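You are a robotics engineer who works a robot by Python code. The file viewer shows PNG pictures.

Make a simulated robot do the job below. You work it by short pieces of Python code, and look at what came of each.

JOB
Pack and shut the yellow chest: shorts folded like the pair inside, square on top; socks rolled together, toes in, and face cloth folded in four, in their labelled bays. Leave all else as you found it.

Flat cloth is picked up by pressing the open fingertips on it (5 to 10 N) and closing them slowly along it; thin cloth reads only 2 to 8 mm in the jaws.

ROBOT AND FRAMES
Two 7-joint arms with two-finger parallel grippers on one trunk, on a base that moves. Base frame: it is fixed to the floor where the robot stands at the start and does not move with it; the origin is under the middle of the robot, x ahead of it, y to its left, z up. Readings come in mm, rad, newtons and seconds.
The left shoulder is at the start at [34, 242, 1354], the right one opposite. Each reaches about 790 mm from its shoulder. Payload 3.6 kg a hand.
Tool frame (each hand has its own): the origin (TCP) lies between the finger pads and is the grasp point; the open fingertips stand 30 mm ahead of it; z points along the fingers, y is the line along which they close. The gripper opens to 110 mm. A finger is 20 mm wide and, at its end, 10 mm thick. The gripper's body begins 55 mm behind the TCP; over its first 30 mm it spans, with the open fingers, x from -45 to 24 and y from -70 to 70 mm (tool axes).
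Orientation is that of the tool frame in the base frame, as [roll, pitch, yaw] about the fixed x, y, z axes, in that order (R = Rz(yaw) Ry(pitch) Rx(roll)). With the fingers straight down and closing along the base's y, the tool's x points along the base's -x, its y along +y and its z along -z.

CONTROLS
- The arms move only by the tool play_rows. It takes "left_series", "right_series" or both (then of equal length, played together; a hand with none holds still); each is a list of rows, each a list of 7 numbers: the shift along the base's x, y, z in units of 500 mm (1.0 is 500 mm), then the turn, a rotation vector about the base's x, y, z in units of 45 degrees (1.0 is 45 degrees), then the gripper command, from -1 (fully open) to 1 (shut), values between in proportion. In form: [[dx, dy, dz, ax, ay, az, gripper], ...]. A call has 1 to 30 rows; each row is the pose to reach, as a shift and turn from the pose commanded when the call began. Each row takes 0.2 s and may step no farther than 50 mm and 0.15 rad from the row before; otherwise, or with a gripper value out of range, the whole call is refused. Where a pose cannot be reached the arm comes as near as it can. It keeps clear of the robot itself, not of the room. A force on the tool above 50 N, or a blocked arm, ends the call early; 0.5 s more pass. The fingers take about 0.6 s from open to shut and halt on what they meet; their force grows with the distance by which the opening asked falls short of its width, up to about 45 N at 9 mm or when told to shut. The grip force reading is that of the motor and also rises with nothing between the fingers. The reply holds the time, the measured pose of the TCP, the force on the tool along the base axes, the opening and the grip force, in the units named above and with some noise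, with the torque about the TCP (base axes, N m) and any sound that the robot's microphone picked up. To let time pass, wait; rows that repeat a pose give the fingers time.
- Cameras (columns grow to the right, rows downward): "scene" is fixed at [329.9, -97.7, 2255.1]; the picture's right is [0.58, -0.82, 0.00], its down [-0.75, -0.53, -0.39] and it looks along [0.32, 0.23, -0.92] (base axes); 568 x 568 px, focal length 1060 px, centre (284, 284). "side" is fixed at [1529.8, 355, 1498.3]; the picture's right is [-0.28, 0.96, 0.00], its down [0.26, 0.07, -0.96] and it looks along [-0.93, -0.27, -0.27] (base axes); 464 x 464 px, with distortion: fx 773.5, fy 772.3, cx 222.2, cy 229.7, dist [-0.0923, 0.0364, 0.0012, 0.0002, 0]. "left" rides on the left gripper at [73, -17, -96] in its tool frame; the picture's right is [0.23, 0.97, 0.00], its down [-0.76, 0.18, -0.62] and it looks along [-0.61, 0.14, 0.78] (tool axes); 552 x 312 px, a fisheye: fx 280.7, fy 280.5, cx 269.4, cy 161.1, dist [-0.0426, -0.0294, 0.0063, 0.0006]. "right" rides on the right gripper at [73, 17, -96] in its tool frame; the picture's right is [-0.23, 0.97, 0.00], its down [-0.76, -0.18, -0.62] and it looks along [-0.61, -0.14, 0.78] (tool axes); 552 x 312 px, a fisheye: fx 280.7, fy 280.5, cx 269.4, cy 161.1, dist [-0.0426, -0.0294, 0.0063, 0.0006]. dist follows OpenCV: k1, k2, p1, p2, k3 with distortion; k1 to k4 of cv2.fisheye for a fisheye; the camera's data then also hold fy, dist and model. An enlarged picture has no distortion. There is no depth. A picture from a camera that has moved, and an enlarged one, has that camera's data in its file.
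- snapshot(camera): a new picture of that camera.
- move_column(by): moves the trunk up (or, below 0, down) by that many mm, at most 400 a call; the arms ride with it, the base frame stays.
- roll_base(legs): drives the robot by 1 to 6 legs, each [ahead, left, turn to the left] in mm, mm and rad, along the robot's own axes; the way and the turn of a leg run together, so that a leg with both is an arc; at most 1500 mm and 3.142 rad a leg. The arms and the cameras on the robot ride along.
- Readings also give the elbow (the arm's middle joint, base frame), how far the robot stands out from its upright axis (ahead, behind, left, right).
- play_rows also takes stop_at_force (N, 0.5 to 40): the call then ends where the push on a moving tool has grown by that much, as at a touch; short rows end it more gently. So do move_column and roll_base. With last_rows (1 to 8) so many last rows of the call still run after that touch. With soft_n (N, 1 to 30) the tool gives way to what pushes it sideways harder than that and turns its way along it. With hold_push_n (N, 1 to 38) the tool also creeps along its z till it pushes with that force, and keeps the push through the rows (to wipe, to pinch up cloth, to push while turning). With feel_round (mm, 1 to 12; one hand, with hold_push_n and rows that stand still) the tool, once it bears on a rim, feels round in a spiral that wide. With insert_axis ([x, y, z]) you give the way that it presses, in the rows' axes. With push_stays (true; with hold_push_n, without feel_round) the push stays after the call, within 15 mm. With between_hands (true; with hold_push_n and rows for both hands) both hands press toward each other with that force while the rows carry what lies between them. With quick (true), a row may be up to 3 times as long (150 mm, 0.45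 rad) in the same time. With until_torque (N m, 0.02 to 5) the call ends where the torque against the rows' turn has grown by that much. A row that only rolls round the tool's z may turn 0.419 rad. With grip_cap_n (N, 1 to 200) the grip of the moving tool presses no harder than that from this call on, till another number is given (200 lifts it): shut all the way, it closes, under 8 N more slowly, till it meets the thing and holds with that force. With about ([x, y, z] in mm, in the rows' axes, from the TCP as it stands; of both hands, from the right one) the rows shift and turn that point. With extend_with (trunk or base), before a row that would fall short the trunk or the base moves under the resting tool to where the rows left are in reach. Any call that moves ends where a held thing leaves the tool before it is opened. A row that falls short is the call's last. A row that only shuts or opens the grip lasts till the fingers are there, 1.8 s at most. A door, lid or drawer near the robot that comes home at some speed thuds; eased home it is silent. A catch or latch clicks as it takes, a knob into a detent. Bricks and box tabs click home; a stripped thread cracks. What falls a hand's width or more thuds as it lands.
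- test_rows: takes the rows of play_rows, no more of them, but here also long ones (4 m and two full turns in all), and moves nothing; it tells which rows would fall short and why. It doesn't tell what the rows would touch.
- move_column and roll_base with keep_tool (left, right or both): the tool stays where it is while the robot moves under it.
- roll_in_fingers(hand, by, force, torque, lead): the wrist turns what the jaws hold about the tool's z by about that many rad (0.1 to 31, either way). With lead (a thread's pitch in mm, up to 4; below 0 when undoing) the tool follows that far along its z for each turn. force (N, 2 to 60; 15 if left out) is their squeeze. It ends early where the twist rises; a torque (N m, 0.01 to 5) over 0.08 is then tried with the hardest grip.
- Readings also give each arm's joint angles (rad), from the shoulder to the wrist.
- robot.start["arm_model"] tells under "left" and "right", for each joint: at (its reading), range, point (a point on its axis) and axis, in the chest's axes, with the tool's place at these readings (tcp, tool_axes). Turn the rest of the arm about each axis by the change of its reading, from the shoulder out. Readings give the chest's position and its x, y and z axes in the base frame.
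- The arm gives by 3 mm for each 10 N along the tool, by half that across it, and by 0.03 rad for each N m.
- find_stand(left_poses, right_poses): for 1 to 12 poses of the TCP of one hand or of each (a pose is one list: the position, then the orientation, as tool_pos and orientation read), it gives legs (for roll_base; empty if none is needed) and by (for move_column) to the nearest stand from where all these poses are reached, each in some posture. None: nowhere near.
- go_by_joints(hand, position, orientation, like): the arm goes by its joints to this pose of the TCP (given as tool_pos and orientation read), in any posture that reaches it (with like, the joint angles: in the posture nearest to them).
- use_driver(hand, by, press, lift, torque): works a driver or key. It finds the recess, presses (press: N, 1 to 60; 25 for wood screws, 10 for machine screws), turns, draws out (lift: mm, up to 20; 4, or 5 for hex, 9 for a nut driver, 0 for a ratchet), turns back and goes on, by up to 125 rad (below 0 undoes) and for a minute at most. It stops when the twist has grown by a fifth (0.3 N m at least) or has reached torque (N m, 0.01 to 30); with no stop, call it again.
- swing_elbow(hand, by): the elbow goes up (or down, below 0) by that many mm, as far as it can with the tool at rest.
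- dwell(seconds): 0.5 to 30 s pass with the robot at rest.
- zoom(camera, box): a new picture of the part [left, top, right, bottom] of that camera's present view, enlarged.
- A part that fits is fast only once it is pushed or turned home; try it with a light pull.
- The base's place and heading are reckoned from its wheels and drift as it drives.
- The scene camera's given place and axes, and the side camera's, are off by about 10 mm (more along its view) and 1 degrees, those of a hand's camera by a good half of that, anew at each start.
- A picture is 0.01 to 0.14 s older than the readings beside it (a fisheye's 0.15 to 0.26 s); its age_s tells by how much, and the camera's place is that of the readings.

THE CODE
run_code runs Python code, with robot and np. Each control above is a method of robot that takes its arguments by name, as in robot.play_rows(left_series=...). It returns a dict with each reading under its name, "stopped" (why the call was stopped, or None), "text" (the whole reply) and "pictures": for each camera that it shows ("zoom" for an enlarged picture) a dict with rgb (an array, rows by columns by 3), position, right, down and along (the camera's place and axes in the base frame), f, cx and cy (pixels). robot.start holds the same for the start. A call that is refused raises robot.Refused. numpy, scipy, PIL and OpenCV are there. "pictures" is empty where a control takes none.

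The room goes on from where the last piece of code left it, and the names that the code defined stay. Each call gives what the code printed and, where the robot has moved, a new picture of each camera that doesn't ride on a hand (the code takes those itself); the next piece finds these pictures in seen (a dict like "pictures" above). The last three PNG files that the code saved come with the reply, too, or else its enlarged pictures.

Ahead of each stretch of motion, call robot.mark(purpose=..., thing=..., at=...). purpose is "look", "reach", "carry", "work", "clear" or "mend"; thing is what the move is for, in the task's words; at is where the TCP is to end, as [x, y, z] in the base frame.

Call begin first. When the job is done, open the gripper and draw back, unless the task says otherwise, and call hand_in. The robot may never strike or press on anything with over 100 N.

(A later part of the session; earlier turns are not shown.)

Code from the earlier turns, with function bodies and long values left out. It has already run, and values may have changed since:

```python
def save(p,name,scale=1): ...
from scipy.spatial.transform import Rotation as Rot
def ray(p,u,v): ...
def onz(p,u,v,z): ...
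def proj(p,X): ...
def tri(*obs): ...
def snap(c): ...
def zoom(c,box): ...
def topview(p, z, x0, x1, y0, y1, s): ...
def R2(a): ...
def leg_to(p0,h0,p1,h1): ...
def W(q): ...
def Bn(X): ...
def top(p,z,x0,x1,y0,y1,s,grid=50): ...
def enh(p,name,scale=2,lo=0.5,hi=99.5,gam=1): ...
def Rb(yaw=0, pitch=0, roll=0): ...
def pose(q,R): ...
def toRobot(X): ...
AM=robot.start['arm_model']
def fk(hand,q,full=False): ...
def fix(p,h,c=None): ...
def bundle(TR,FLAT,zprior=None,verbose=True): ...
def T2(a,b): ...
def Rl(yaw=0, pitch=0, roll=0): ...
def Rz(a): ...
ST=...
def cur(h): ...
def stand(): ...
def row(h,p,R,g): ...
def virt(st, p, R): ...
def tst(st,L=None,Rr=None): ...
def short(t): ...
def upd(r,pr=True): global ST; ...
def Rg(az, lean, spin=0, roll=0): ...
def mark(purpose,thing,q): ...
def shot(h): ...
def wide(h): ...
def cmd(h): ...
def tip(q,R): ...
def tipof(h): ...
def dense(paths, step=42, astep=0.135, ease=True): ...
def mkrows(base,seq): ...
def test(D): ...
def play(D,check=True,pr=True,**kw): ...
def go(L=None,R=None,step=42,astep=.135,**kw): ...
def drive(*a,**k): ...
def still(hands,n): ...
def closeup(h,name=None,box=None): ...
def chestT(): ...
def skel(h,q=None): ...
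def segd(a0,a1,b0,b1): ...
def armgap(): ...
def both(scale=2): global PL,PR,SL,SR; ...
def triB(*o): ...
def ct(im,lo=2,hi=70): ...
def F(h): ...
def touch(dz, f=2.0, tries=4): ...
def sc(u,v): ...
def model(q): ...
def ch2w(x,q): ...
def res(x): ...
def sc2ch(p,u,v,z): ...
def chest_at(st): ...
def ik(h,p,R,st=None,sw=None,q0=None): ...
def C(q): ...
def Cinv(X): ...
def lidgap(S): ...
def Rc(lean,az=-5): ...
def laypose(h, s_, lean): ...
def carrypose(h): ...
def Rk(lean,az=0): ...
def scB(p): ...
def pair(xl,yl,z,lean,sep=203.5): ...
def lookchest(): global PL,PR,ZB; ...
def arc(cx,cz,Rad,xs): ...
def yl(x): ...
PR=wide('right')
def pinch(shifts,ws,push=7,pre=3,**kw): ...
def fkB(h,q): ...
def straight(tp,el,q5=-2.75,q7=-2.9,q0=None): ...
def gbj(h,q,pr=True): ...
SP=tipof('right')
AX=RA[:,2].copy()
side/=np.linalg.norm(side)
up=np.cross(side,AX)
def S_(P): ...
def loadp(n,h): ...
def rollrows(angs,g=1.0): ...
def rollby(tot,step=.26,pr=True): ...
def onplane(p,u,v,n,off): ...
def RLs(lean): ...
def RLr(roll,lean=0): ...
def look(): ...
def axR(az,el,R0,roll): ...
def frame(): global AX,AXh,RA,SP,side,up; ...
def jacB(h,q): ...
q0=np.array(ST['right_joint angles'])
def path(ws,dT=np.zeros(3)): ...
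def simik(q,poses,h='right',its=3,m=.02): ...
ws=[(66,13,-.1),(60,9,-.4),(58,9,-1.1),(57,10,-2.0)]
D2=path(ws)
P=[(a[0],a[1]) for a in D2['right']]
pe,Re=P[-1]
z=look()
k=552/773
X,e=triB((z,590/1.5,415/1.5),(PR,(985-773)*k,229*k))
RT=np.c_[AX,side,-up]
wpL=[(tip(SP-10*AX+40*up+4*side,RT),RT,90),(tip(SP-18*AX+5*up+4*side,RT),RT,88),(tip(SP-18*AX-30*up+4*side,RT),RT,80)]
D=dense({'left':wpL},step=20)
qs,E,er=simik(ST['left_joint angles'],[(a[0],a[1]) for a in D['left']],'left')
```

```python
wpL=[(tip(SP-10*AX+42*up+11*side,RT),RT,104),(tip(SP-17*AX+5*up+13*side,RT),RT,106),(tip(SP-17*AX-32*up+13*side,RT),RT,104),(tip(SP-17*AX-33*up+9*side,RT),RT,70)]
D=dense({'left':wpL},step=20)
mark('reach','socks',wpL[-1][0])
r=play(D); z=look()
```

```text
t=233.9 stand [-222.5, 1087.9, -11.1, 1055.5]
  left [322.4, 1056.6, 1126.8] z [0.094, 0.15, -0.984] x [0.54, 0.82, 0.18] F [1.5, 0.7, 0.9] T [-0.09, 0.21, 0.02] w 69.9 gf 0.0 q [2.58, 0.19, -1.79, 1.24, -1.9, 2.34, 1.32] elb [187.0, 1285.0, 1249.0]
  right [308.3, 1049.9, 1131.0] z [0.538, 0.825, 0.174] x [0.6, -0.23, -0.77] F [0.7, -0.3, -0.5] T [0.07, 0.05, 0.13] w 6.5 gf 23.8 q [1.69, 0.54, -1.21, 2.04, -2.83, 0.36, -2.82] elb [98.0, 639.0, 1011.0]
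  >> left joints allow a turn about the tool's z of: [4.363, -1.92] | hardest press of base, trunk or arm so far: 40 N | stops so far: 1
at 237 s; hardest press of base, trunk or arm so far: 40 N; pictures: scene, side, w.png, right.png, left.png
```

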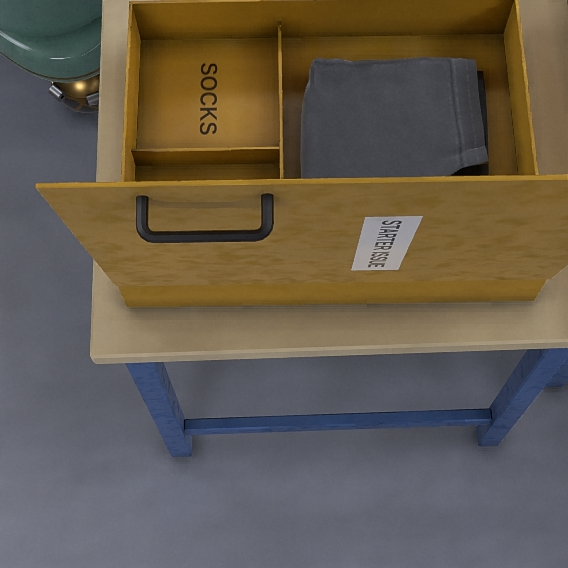

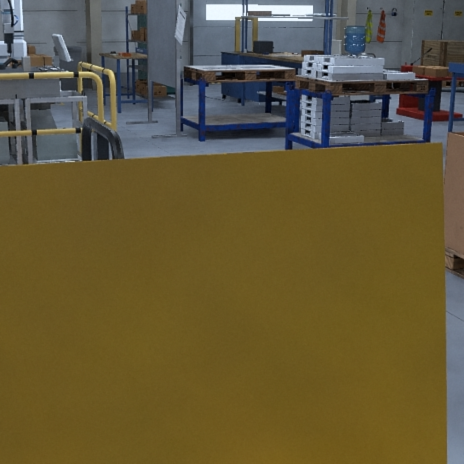

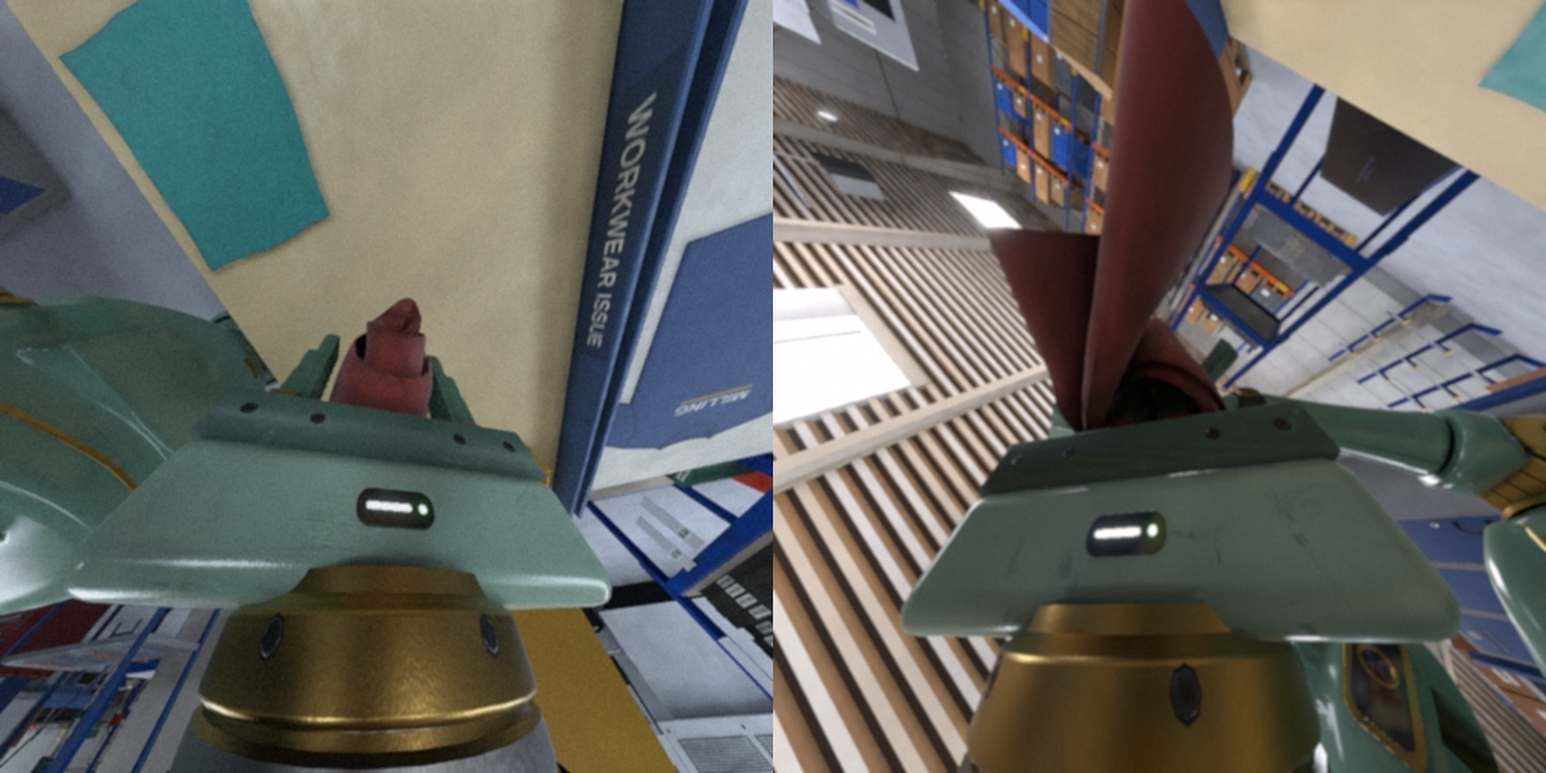

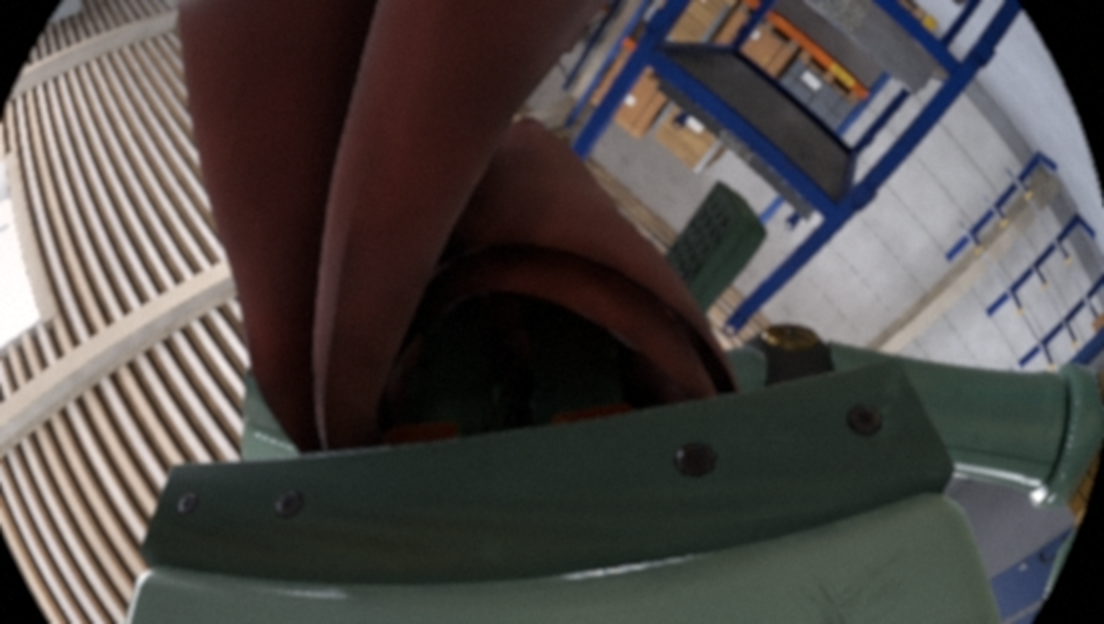

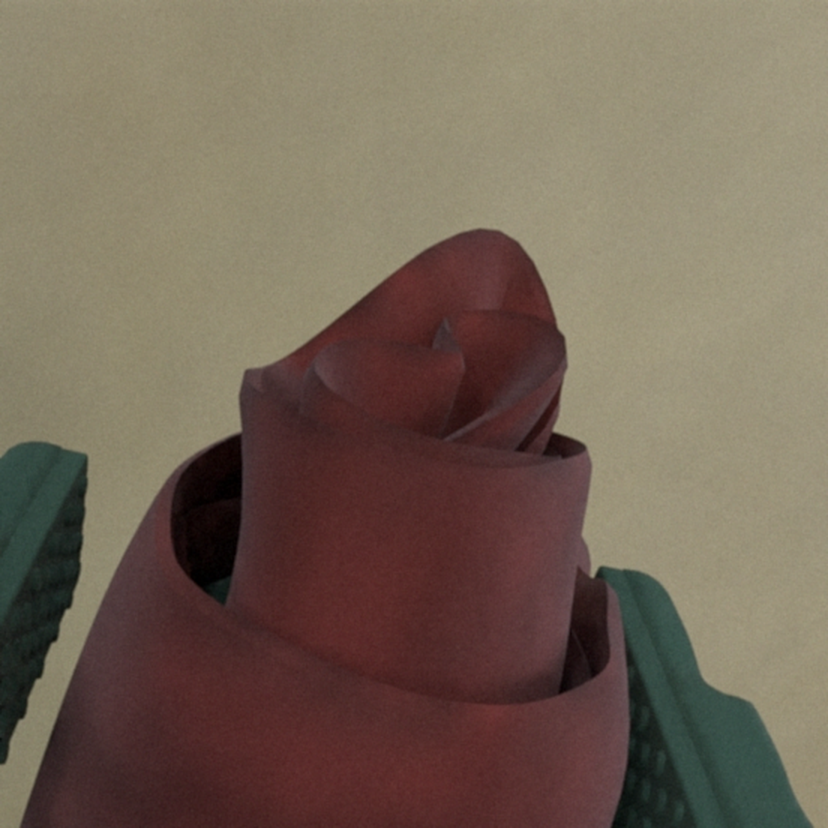

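```python
pl,Rl_=cmd('left'); pr_,Rr_=cmd('right')
r=play({'right':[(pr_,Rr_,12.5)]},check=False)
r=play({'left':[(pl,Rl_,0)]},check=False,grip_cap_n=4)
z=look()
```

```text
t=237.4 stand [-222.4, 1087.8, -11.1, 1055.5]
  left [322.3, 1056.7, 1127.0] z [0.094, 0.15, -0.984] x [0.54, 0.82, 0.18] F [1.6, 0.6, 0.9] T [-0.08, 0.23, 0.03] w 69.9 gf 0.1 q [2.58, 0.19, -1.79, 1.24, -1.9, 2.34, 1.32] elb [187.0, 1285.0, 1249.0]
  right [307.9, 1049.9, 1130.9] z [0.538, 0.825, 0.173] x [0.59, -0.23, -0.77] F [0.9, -0.6, -0.4] T [0.0, -0.03, 0.17] w 12.4 gf 0.0 q [1.69, 0.54, -1.21, 2.04, -2.83, 0.36, -2.82] elb [98.0, 639.0, 1011.0]
  >> right joints allow a turn about the tool's z of: [6.283, -0.175] | hardest press of base, trunk or arm so far: 40 N | stops so far: 1
t=238.9 stand [-222.4, 1087.8, -11.1, 1055.5]
  left [322.2, 1056.5, 1126.7] z [0.097, 0.151, -0.984] x [0.54, 0.82, 0.18] F [-1.4, 1.9, 0.5] T [-0.0, 0.24, -0.03] w 56.7 gf 4.9 q [2.58, 0.19, -1.79, 1.24, -1.9, 2.34, 1.32] elb [187.0, 1285.0, 1249.0]
  right [308.5, 1049.1, 1130.9] z [0.539, 0.824, 0.173] x [0.6, -0.23, -0.77] F [3.0, -1.8, -0.7] T [0.0, -0.1, 0.06] w 11.9 gf 0.1 q [1.69, 0.54, -1.21, 2.04, -2.83, 0.36, -2.82] elb [97.0, 638.0, 1011.0]
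  >> left joints allow a turn about the tool's z of: [4.363, -1.92] | hardest press of base, trunk or arm so far: 40 N | stops so far: 1
at 239 s; hardest press of base, trunk or arm so far: 40 N; pictures: scene, side, w.png, right.png, left.png
```

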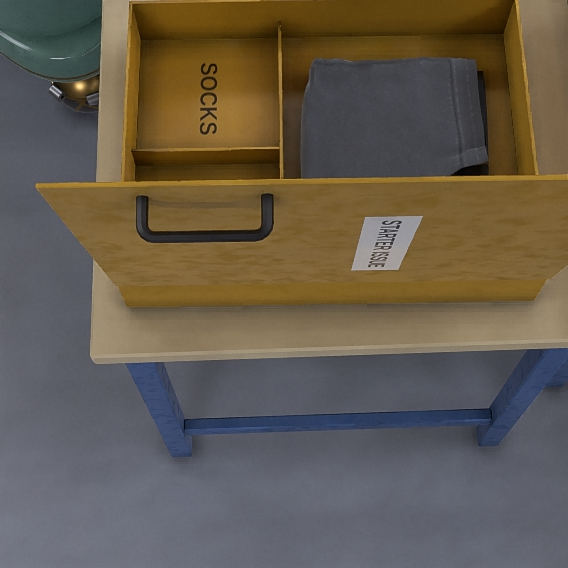

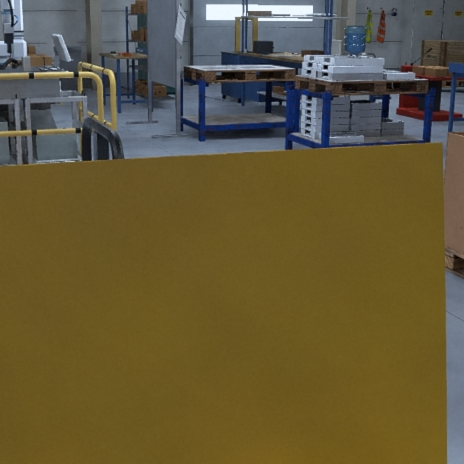

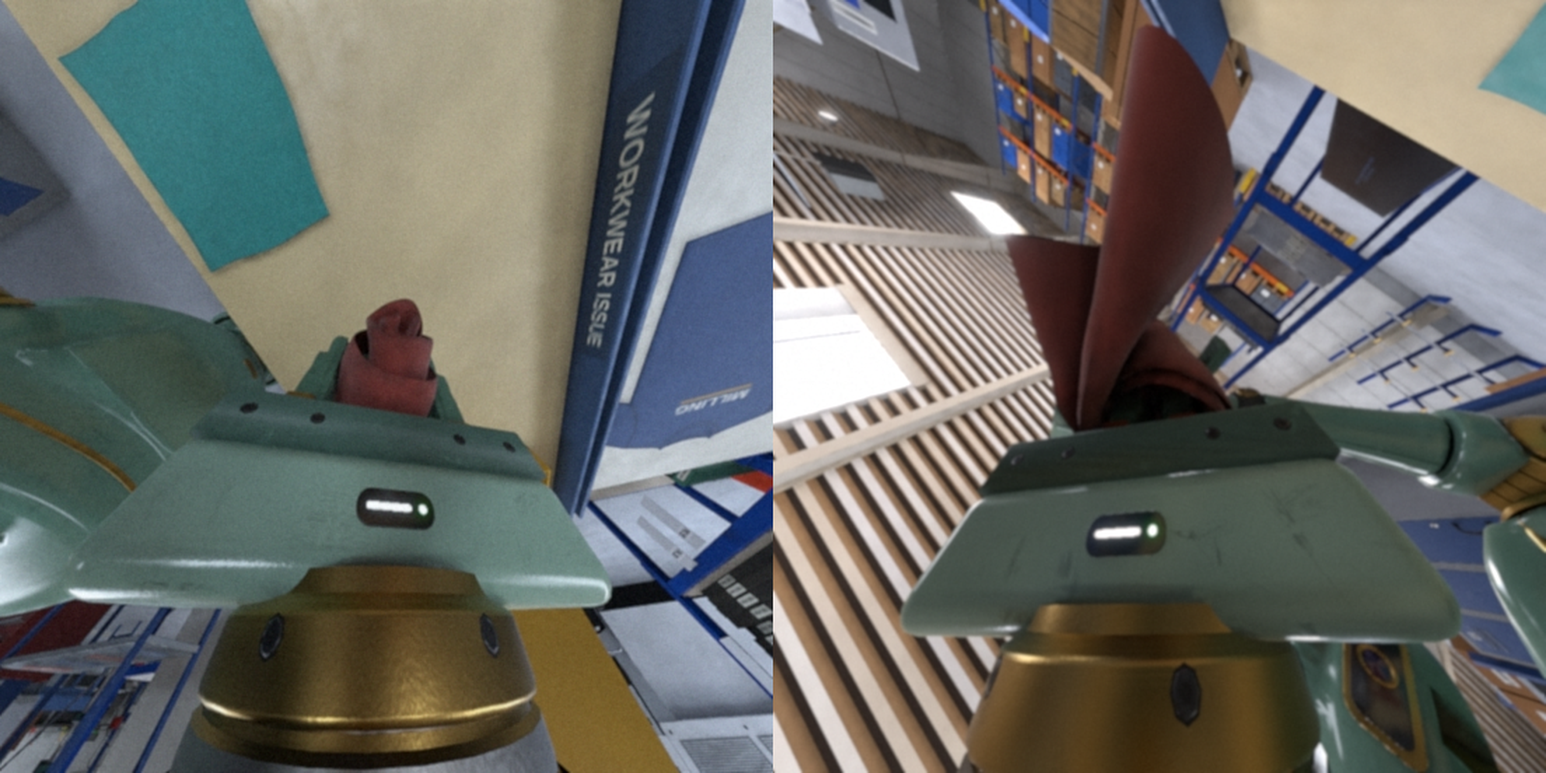

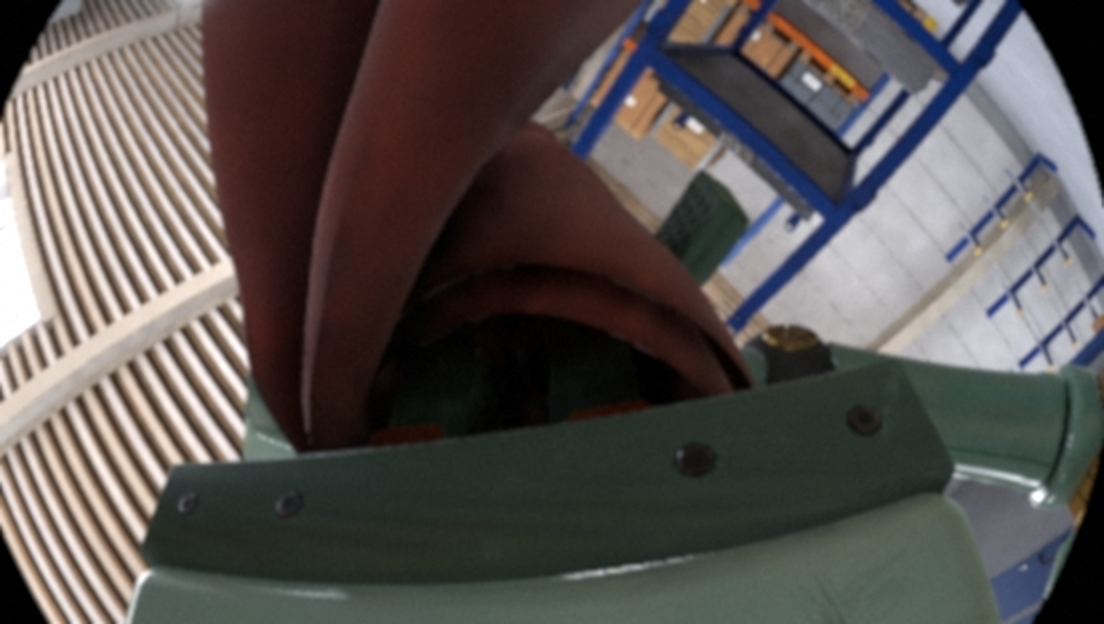

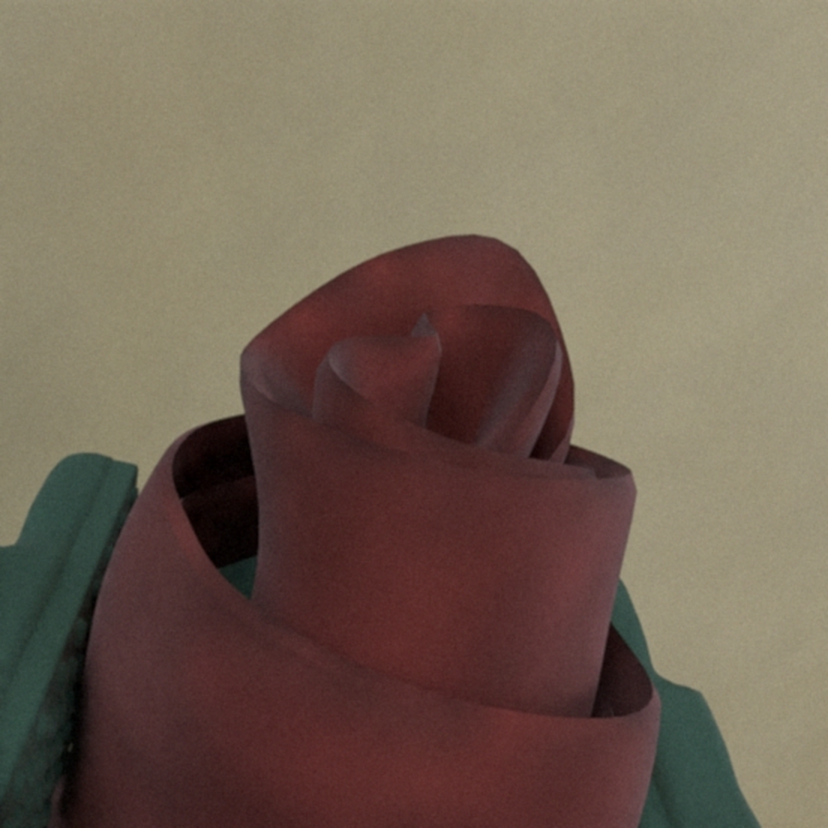

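```python
mark('clear','socks',pr_-35*AX)
D={'right':[(pr_-s*AX+min(s/4,2)*side,Rr_,12.5) for s in (2,5,9,13,18,23,28,32,35)]}
r=play(D); z=look()
```

```text
t=241.6 stand [-222.4, 1087.8, -11.1, 1055.5]
  left [322.3, 1056.2, 1126.3] z [0.093, 0.148, -0.985] x [0.54, 0.82, 0.18] F [1.8, 0.2, 0.8] T [-0.08, 0.16, 0.03] w 40.2 gf 1.2 q [2.57, 0.19, -1.79, 1.24, -1.9, 2.34, 1.32] elb [187.0, 1285.0, 1249.0]
  right [290.4, 1020.3, 1124.8] z [0.539, 0.824, 0.173] x [0.59, -0.23, -0.77] F [-0.5, 0.3, -0.7] T [0.05, -0.04, 0.09] w 12.4 gf 0.1 q [1.66, 0.65, -1.2, 2.13, -2.8, 0.32, -2.81] elb [73.0, 612.0, 1008.0]
  >> right joints allow a turn about the tool's z of: [6.283, -0.175] | hardest press of base, trunk or arm so far: 40 N | stops so far: 1
at 244 s; hardest press of base, trunk or arm so far: 40 N; pictures: scene, side, w.png, right.png, left.png
```

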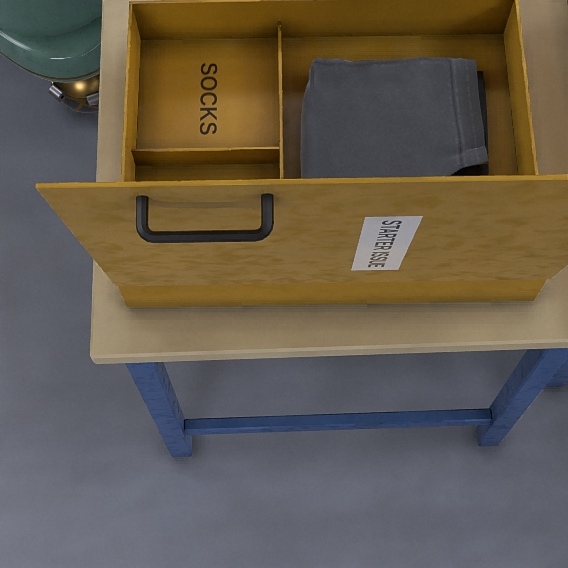

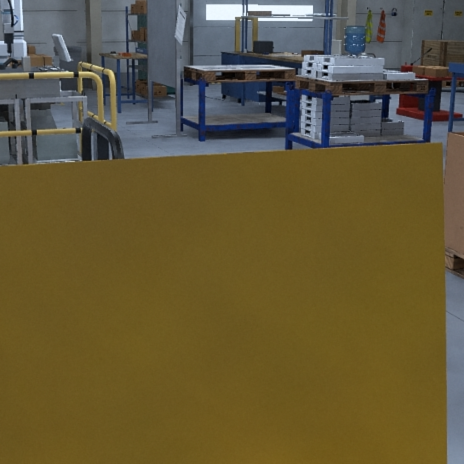

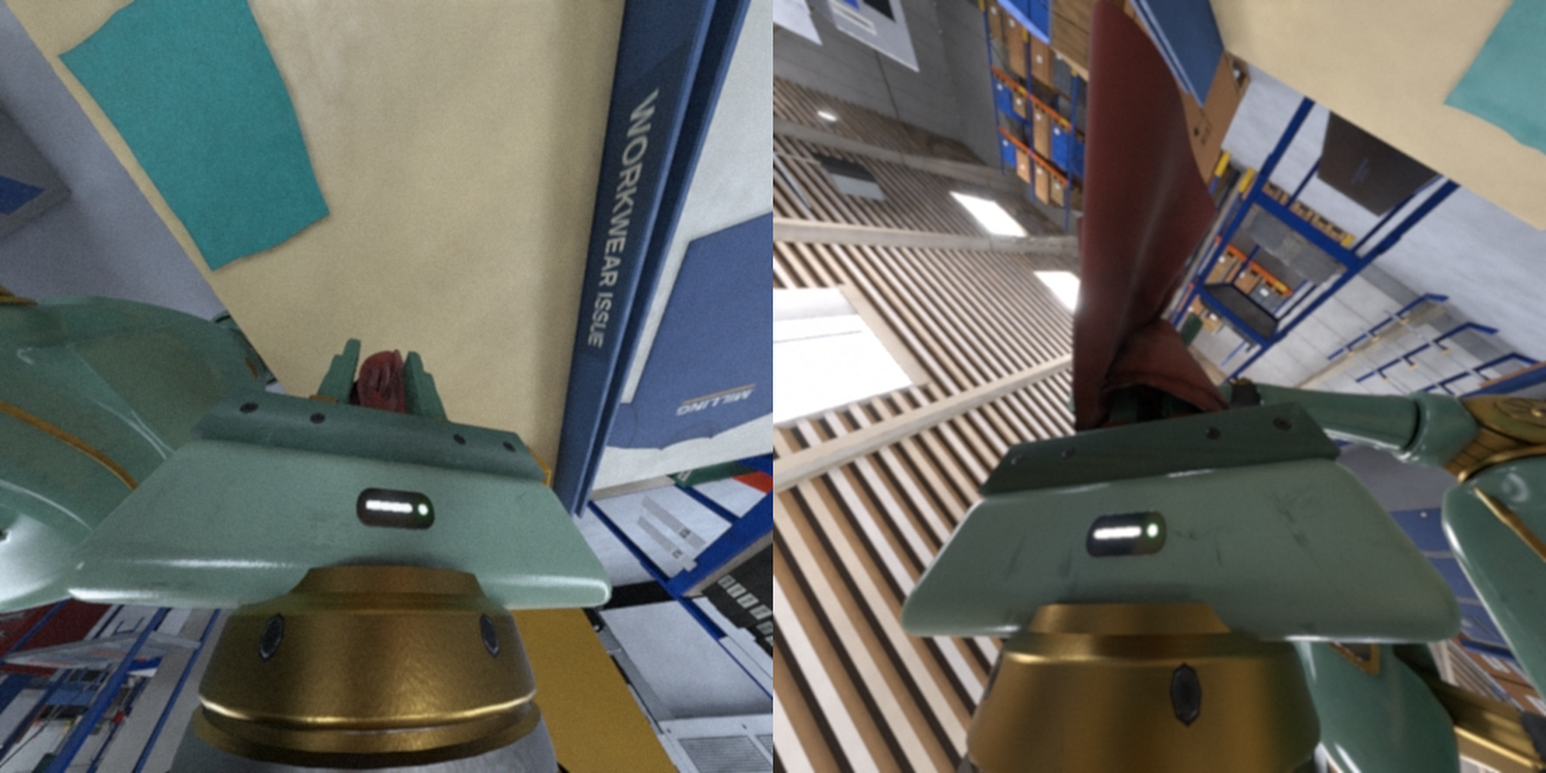

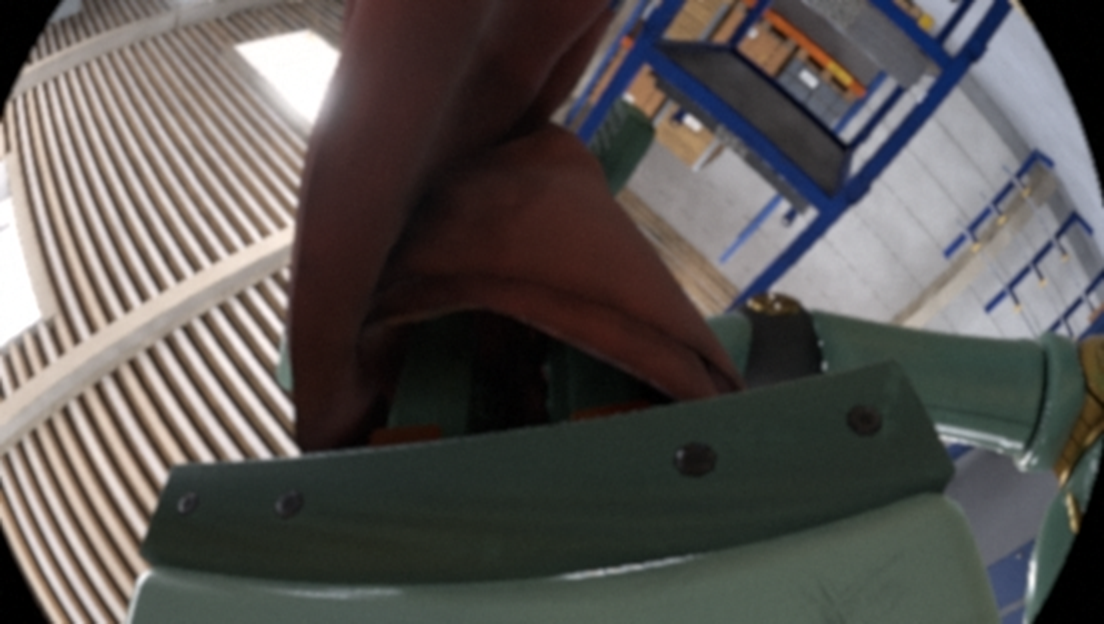

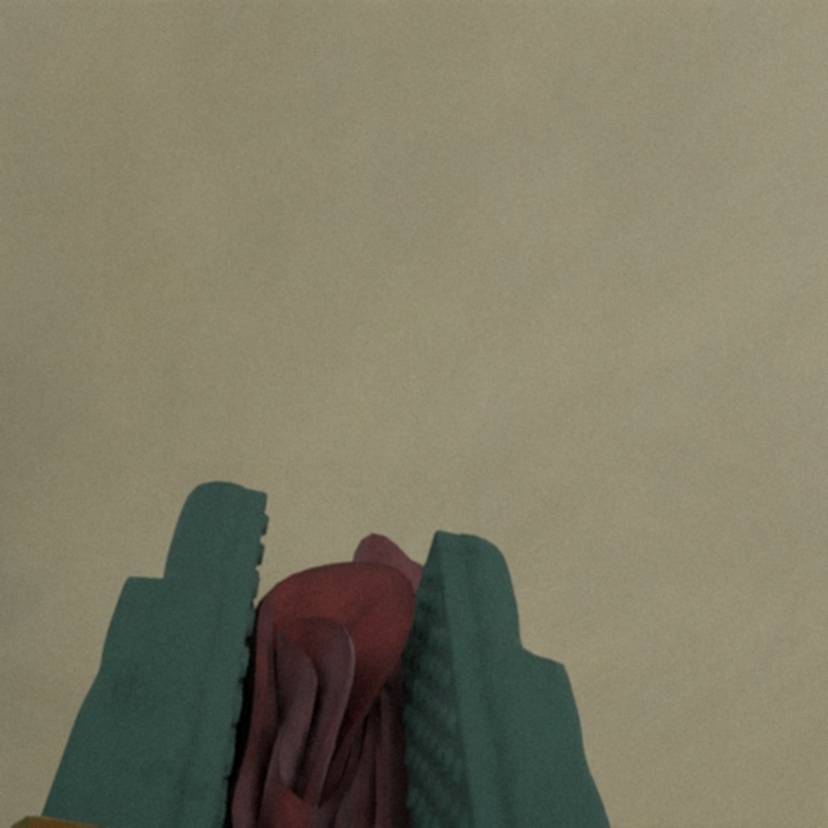

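```python
r=play({'left':[(pl,Rl_,0)]},check=False,grip_cap_n=18)
pr2,_=cmd('right')
mark('clear','socks',pr2-38*AX)
if ST['left_grip_width']>4:
    D={'right':[(pr2-s*AX,Rr_,12.5) for s in (2,5,9,14,19,24,29,34,38)]}
    r=play(D)
z=look()
```

```text
t=244.9 stand [-222.4, 1087.8, -11.1, 1055.5]
  left [323.8, 1057.0, 1126.7] z [0.092, 0.146, -0.985] x [0.54, 0.82, 0.17] F [4.3, 0.3, 1.6] T [-0.09, 0.15, 0.06] w 13.5 gf 13.2 q [2.57, 0.19, -1.79, 1.23, -1.9, 2.33, 1.31] elb [187.0, 1286.0, 1248.0]
  right [289.4, 1019.8, 1124.3] z [0.536, 0.826, 0.172] x [0.6, -0.23, -0.77] F [-3.1, -0.1, -1.9] T [0.04, -0.0, 0.16] w 12.2 gf 0.2 q [1.66, 0.66, -1.2, 2.13, -2.8, 0.32, -2.8] elb [72.0, 611.0, 1008.0]
  >> left joints allow a turn about the tool's z of: [4.363, -1.92] | hardest press of base, trunk or arm so far: 40 N | stops so far: 1
t=248.0 stand [-222.4, 1087.8, -11.1, 1055.5]
  left [322.7, 1056.4, 1126.2] z [0.094, 0.15, -0.984] x [0.54, 0.82, 0.18] F [0.7, -0.0, 0.4] T [-0.01, 0.13, -0.01] w 10.5 gf 16.4 q [2.57, 0.19, -1.79, 1.24, -1.9, 2.33, 1.32] elb [187.0, 1285.0, 1249.0]
  right [270.1, 988.9, 1118.8] z [0.539, 0.824, 0.173] x [0.59, -0.23, -0.77] F [0.6, -0.2, -0.2] T [0.01, -0.02, 0.11] w 12.7 gf 0.5 q [1.64, 0.78, -1.18, 2.22, -2.77, 0.28, -2.79] elb [42.0, 583.0, 1007.0]
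  >> right joints allow a turn about the tool's z of: [6.283, -0.349] | hardest press of base, trunk or arm so far: 40 N | stops so far: 1
at 250 s; hardest press of base, trunk or arm so far: 40 N; pictures: scene, side, w.png, right.png, left.png
```

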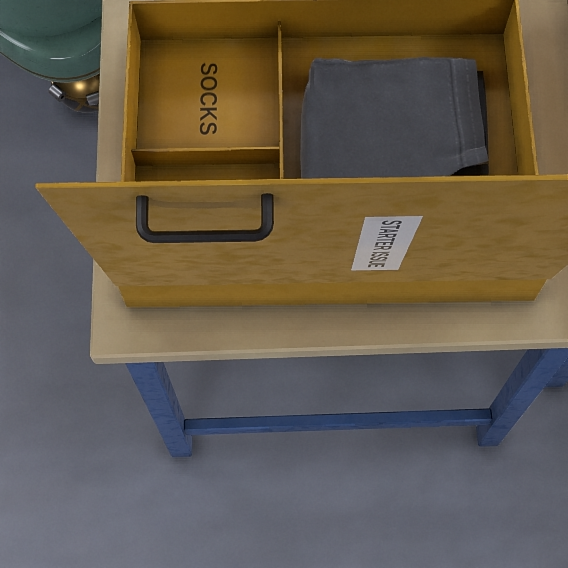

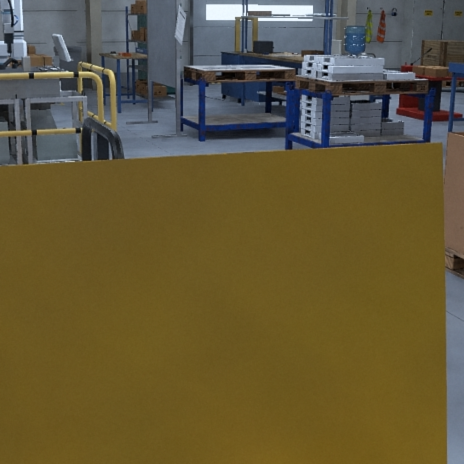

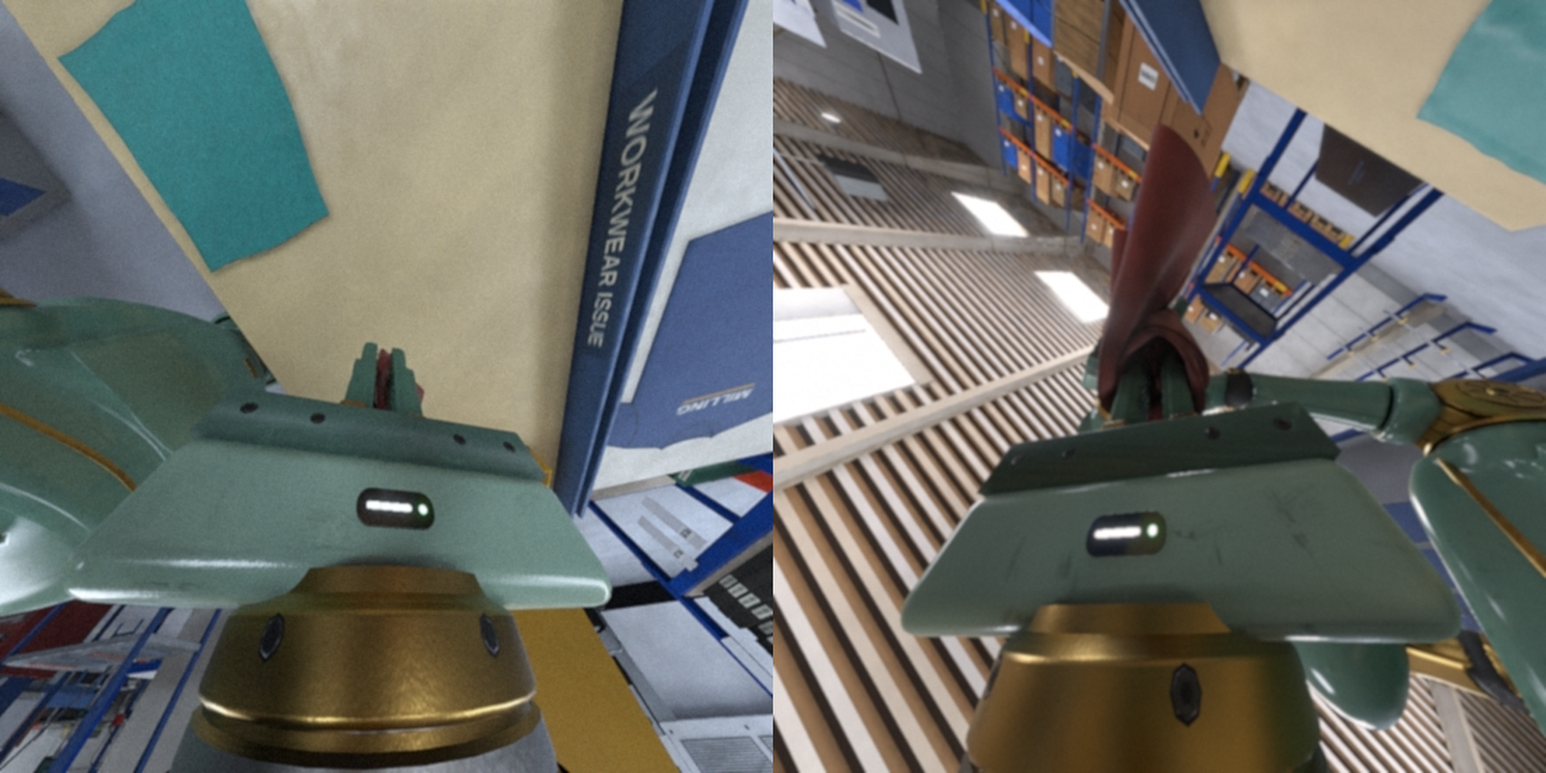

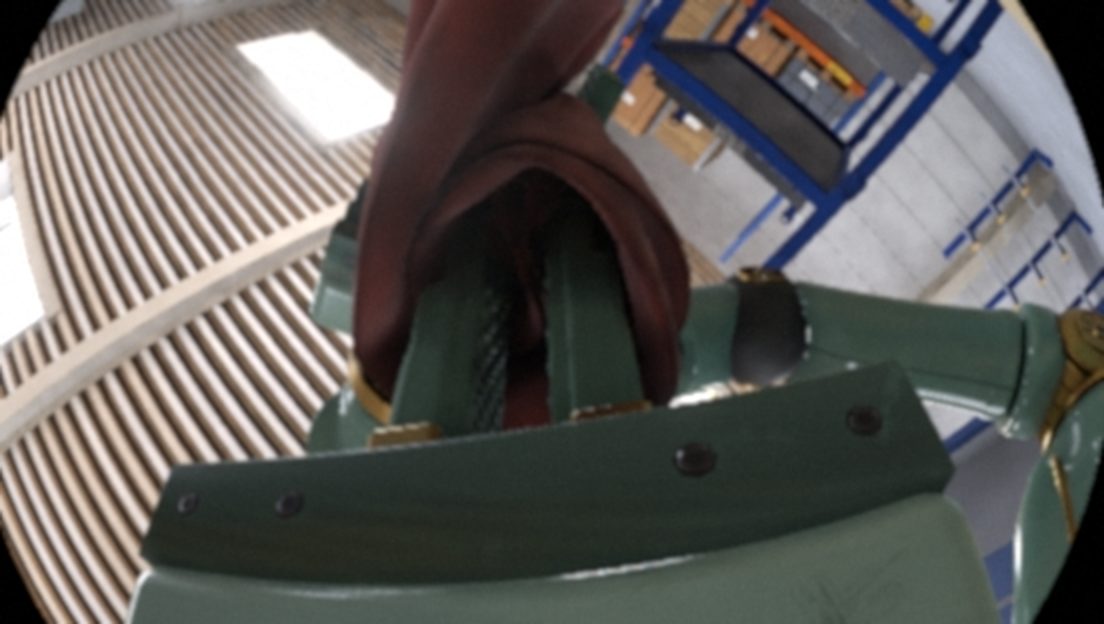

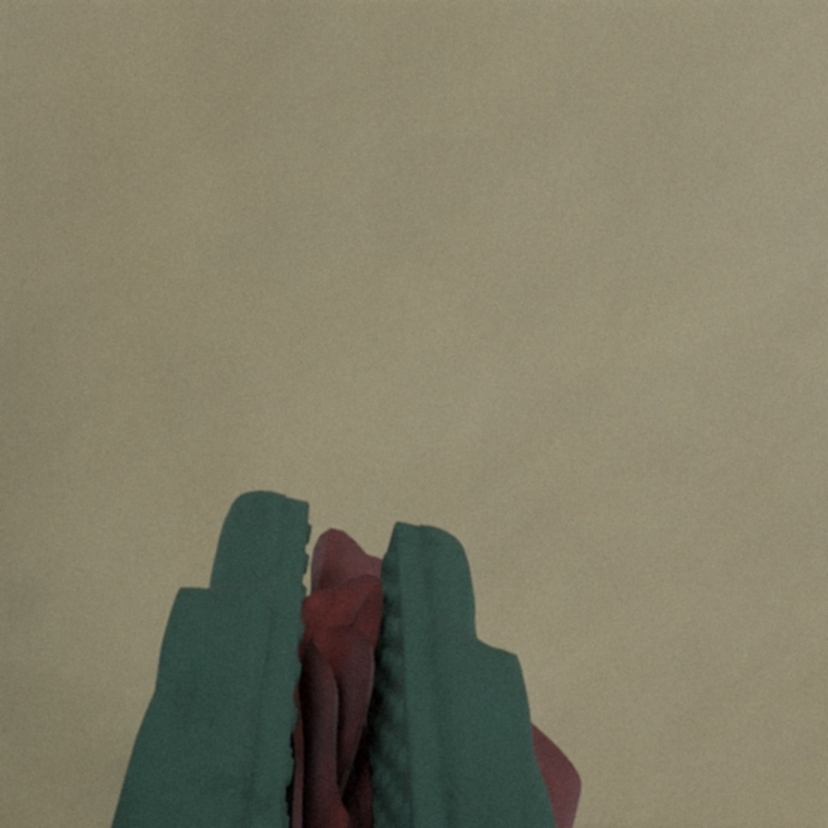

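```python
pr3,_=cmd('right')
mark('reach','socks',pl-34*AX)
r=play({'right':[(pr3,Rr_,0)]},check=False,pr=False); print(ST['right_grip_width'])
D={'left':[(pl,Rl_,30),(pl,Rl_,56),(pl-4*AX,Rl_,76),(pl-14*AX,Rl_,78),(pl-26*AX-1*up,Rl_,78),(pl-34*AX-2*up,Rl_,70),(pl-34*AX-2*up,Rl_,56)]}
r=play(D,grip_cap_n=18); z=look()
```

```text
5.1
t=259.1 stand [-222.4, 1087.8, -11.1, 1055.5]
  left [303.9, 1028.1, 1118.3] z [0.096, 0.152, -0.984] x [0.54, 0.82, 0.18] F [1.0, 0.2, 0.4] T [-0.01, 0.13, 0.01] w 53.5 gf 0.3 q [2.56, 0.13, -1.76, 1.24, -1.89, 2.32, 1.4] elb [186.0, 1265.0, 1246.0]
  right [269.7, 988.9, 1118.1] z [0.54, 0.824, 0.173] x [0.59, -0.23, -0.77] F [0.4, -0.5, -0.4] T [0.03, -0.08, 0.08] w 5.1 gf 44.5 q [1.63, 0.78, -1.18, 2.22, -2.78, 0.28, -2.79] elb [42.0, 583.0, 1006.0]
  >> left joints allow a turn about the tool's z of: [4.363, -1.92] | hardest press of base, trunk or arm so far: 40 N | stops so far: 1
at 264 s; hardest press of base, trunk or arm so far: 40 N; pictures: scene, side, w.png, right.png, left.png
```

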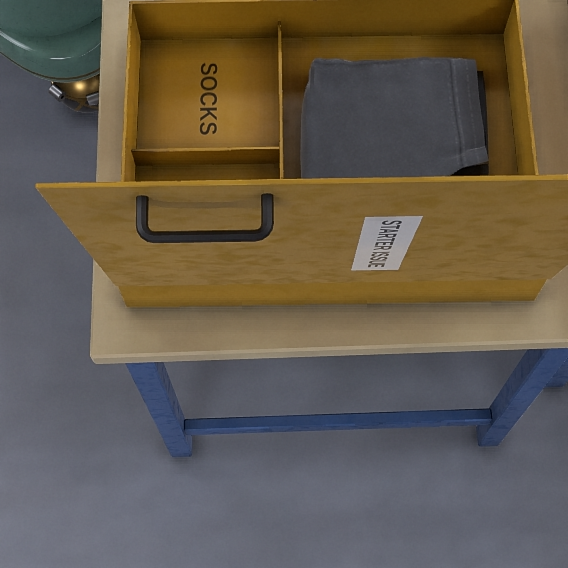

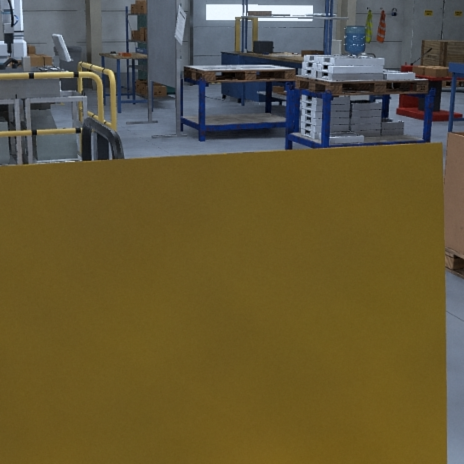

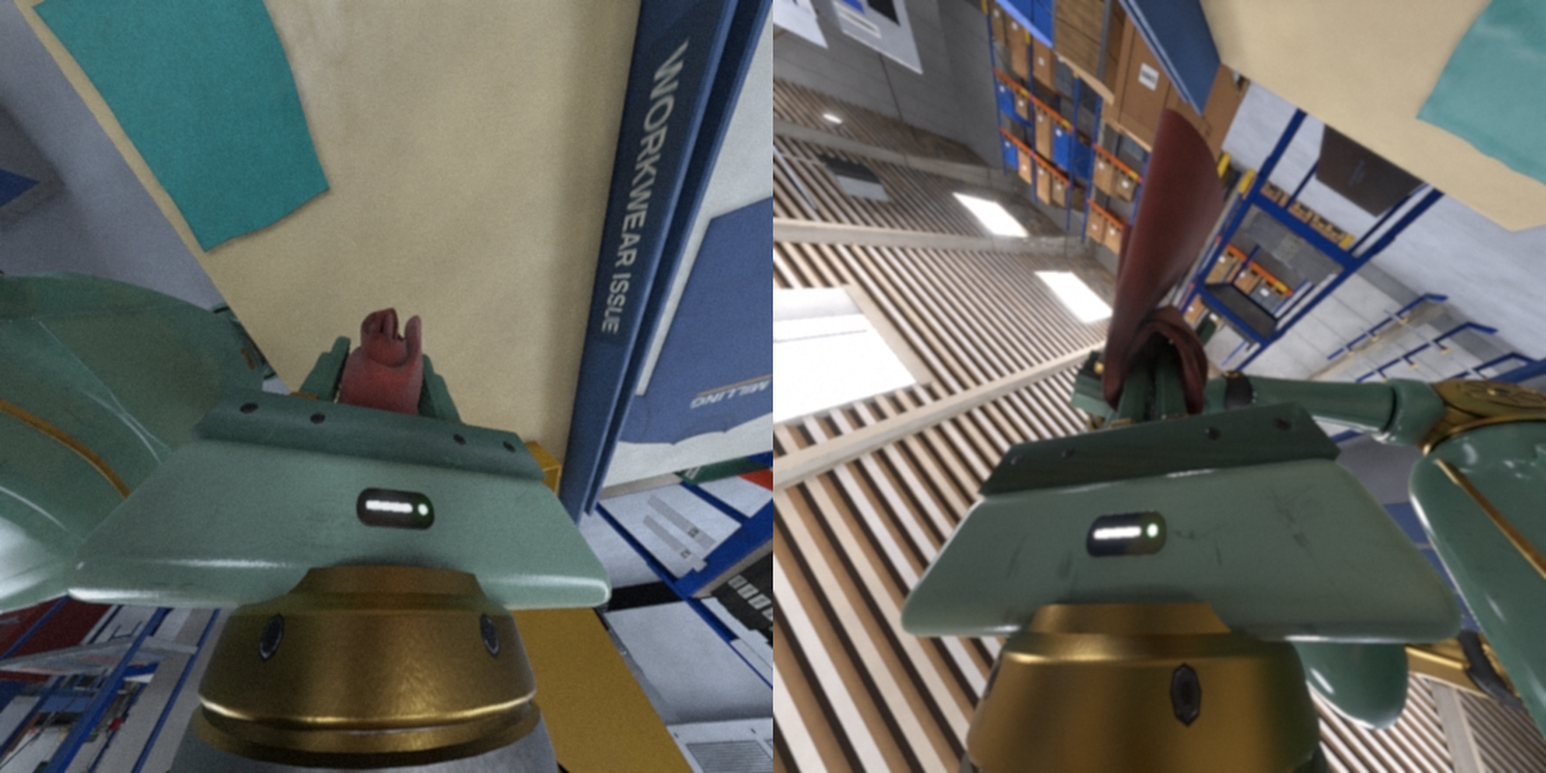

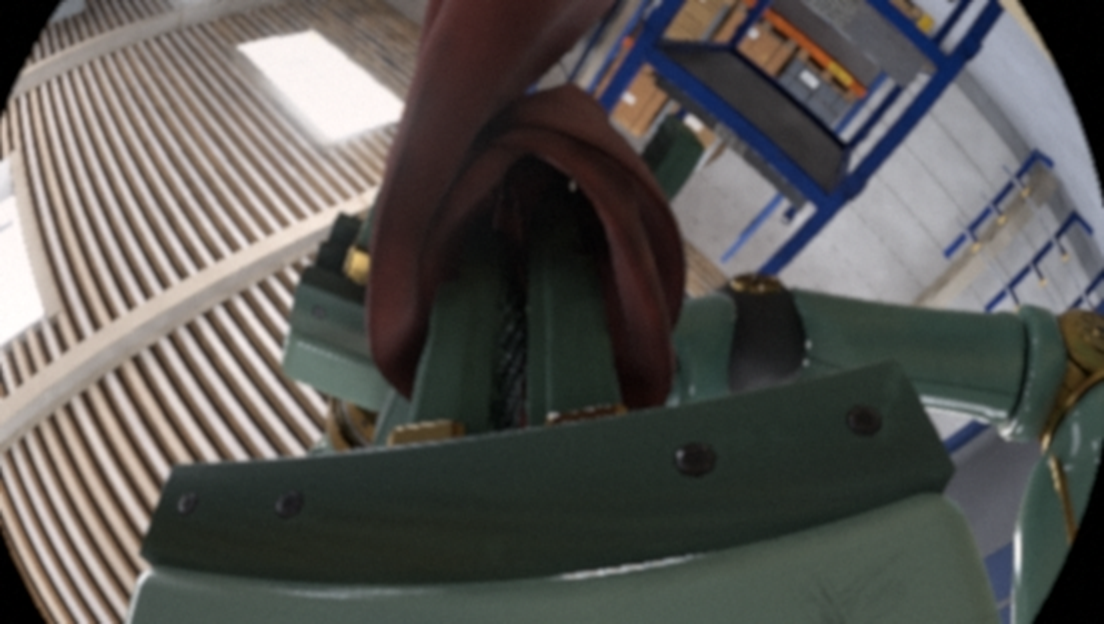

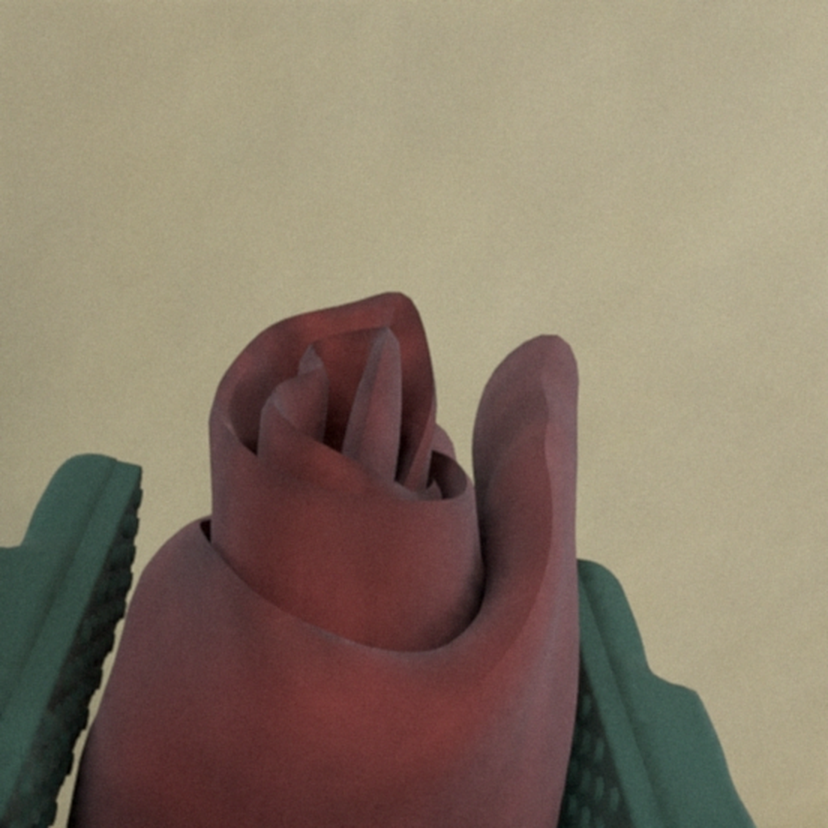

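```python
pl,Rl_=cmd('left')
r=play({'left':[(pl-2*side,Rl_,0)]*3},check=False,grip_cap_n=14)
pl,Rl_=cmd('left'); pr3,Rr_=cmd('right')
mark('clear','socks',pr3-55*AX)
S=[0,0,0,2,6,12,20,29,38,46,52,55]
D={'right':[(pr3-s*AX,Rr_,12.5) for s in S],'left':[(pl+s*.45*AX,Rl_,0) for s in S]}
print(test(D))
if ST['left_grip_width']>6: r=play(D,check=False)
z=look()
```

```text
t=265.0 stand [-222.4, 1087.8, -11.1, 1055.5]
  left [302.3, 1029.7, 1119.2] z [0.095, 0.147, -0.985] x [0.54, 0.82, 0.18] F [2.3, -0.7, 0.4] T [-0.0, 0.16, 0.03] w 40.5 gf 0.7 q [2.56, 0.14, -1.75, 1.26, -1.89, 2.32, 1.41] elb [187.0, 1268.0, 1246.0]
  right [269.8, 989.0, 1118.4] z [0.541, 0.823, 0.174] x [0.59, -0.23, -0.77] F [-0.7, 0.1, -0.3] T [0.02, -0.05, 0.14] w 5.1 gf 45.1 q [1.63, 0.78, -1.18, 2.22, -2.78, 0.28, -2.79] elb [42.0, 583.0, 1006.0]
  >> left joints allow a turn about the tool's z of: [4.363, -1.92] | hardest press of base, trunk or arm so far: 40 N | stops so far: 1
every row is in reach
t=268.8 stand [-222.4, 1087.8, -11.1, 1055.5]
  left [316.2, 1050.7, 1123.1] z [0.092, 0.152, -0.984] x [0.54, 0.82, 0.18] F [1.2, -0.1, 0.5] T [0.03, 0.2, 0.0] w 17.3 gf 11.5 q [2.57, 0.18, -1.78, 1.25, -1.89, 2.33, 1.35] elb [187.0, 1282.0, 1248.0]
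  right [240.8, 943.8, 1108.6] z [0.537, 0.826, 0.173] x [0.59, -0.22, -0.77] F [0.8, -0.9, -0.5] T [0.04, -0.04, 0.18] w 12.2 gf 0.1 q [1.59, 0.99, -1.16, 2.33, -2.71, 0.15, -2.75] elb [-12.0, 549.0, 1010.0]
  >> left joints allow a turn about the tool's z of: [4.363, -1.92] | right joints allow a turn about the tool's z of: [6.283, -0.349] | hardest press of base, trunk or arm so far: 40 N | stops so far: 1
at 269 s; hardest press of base, trunk or arm so far: 40 N; pictures: scene, side, w.png, right.png, left.png
```

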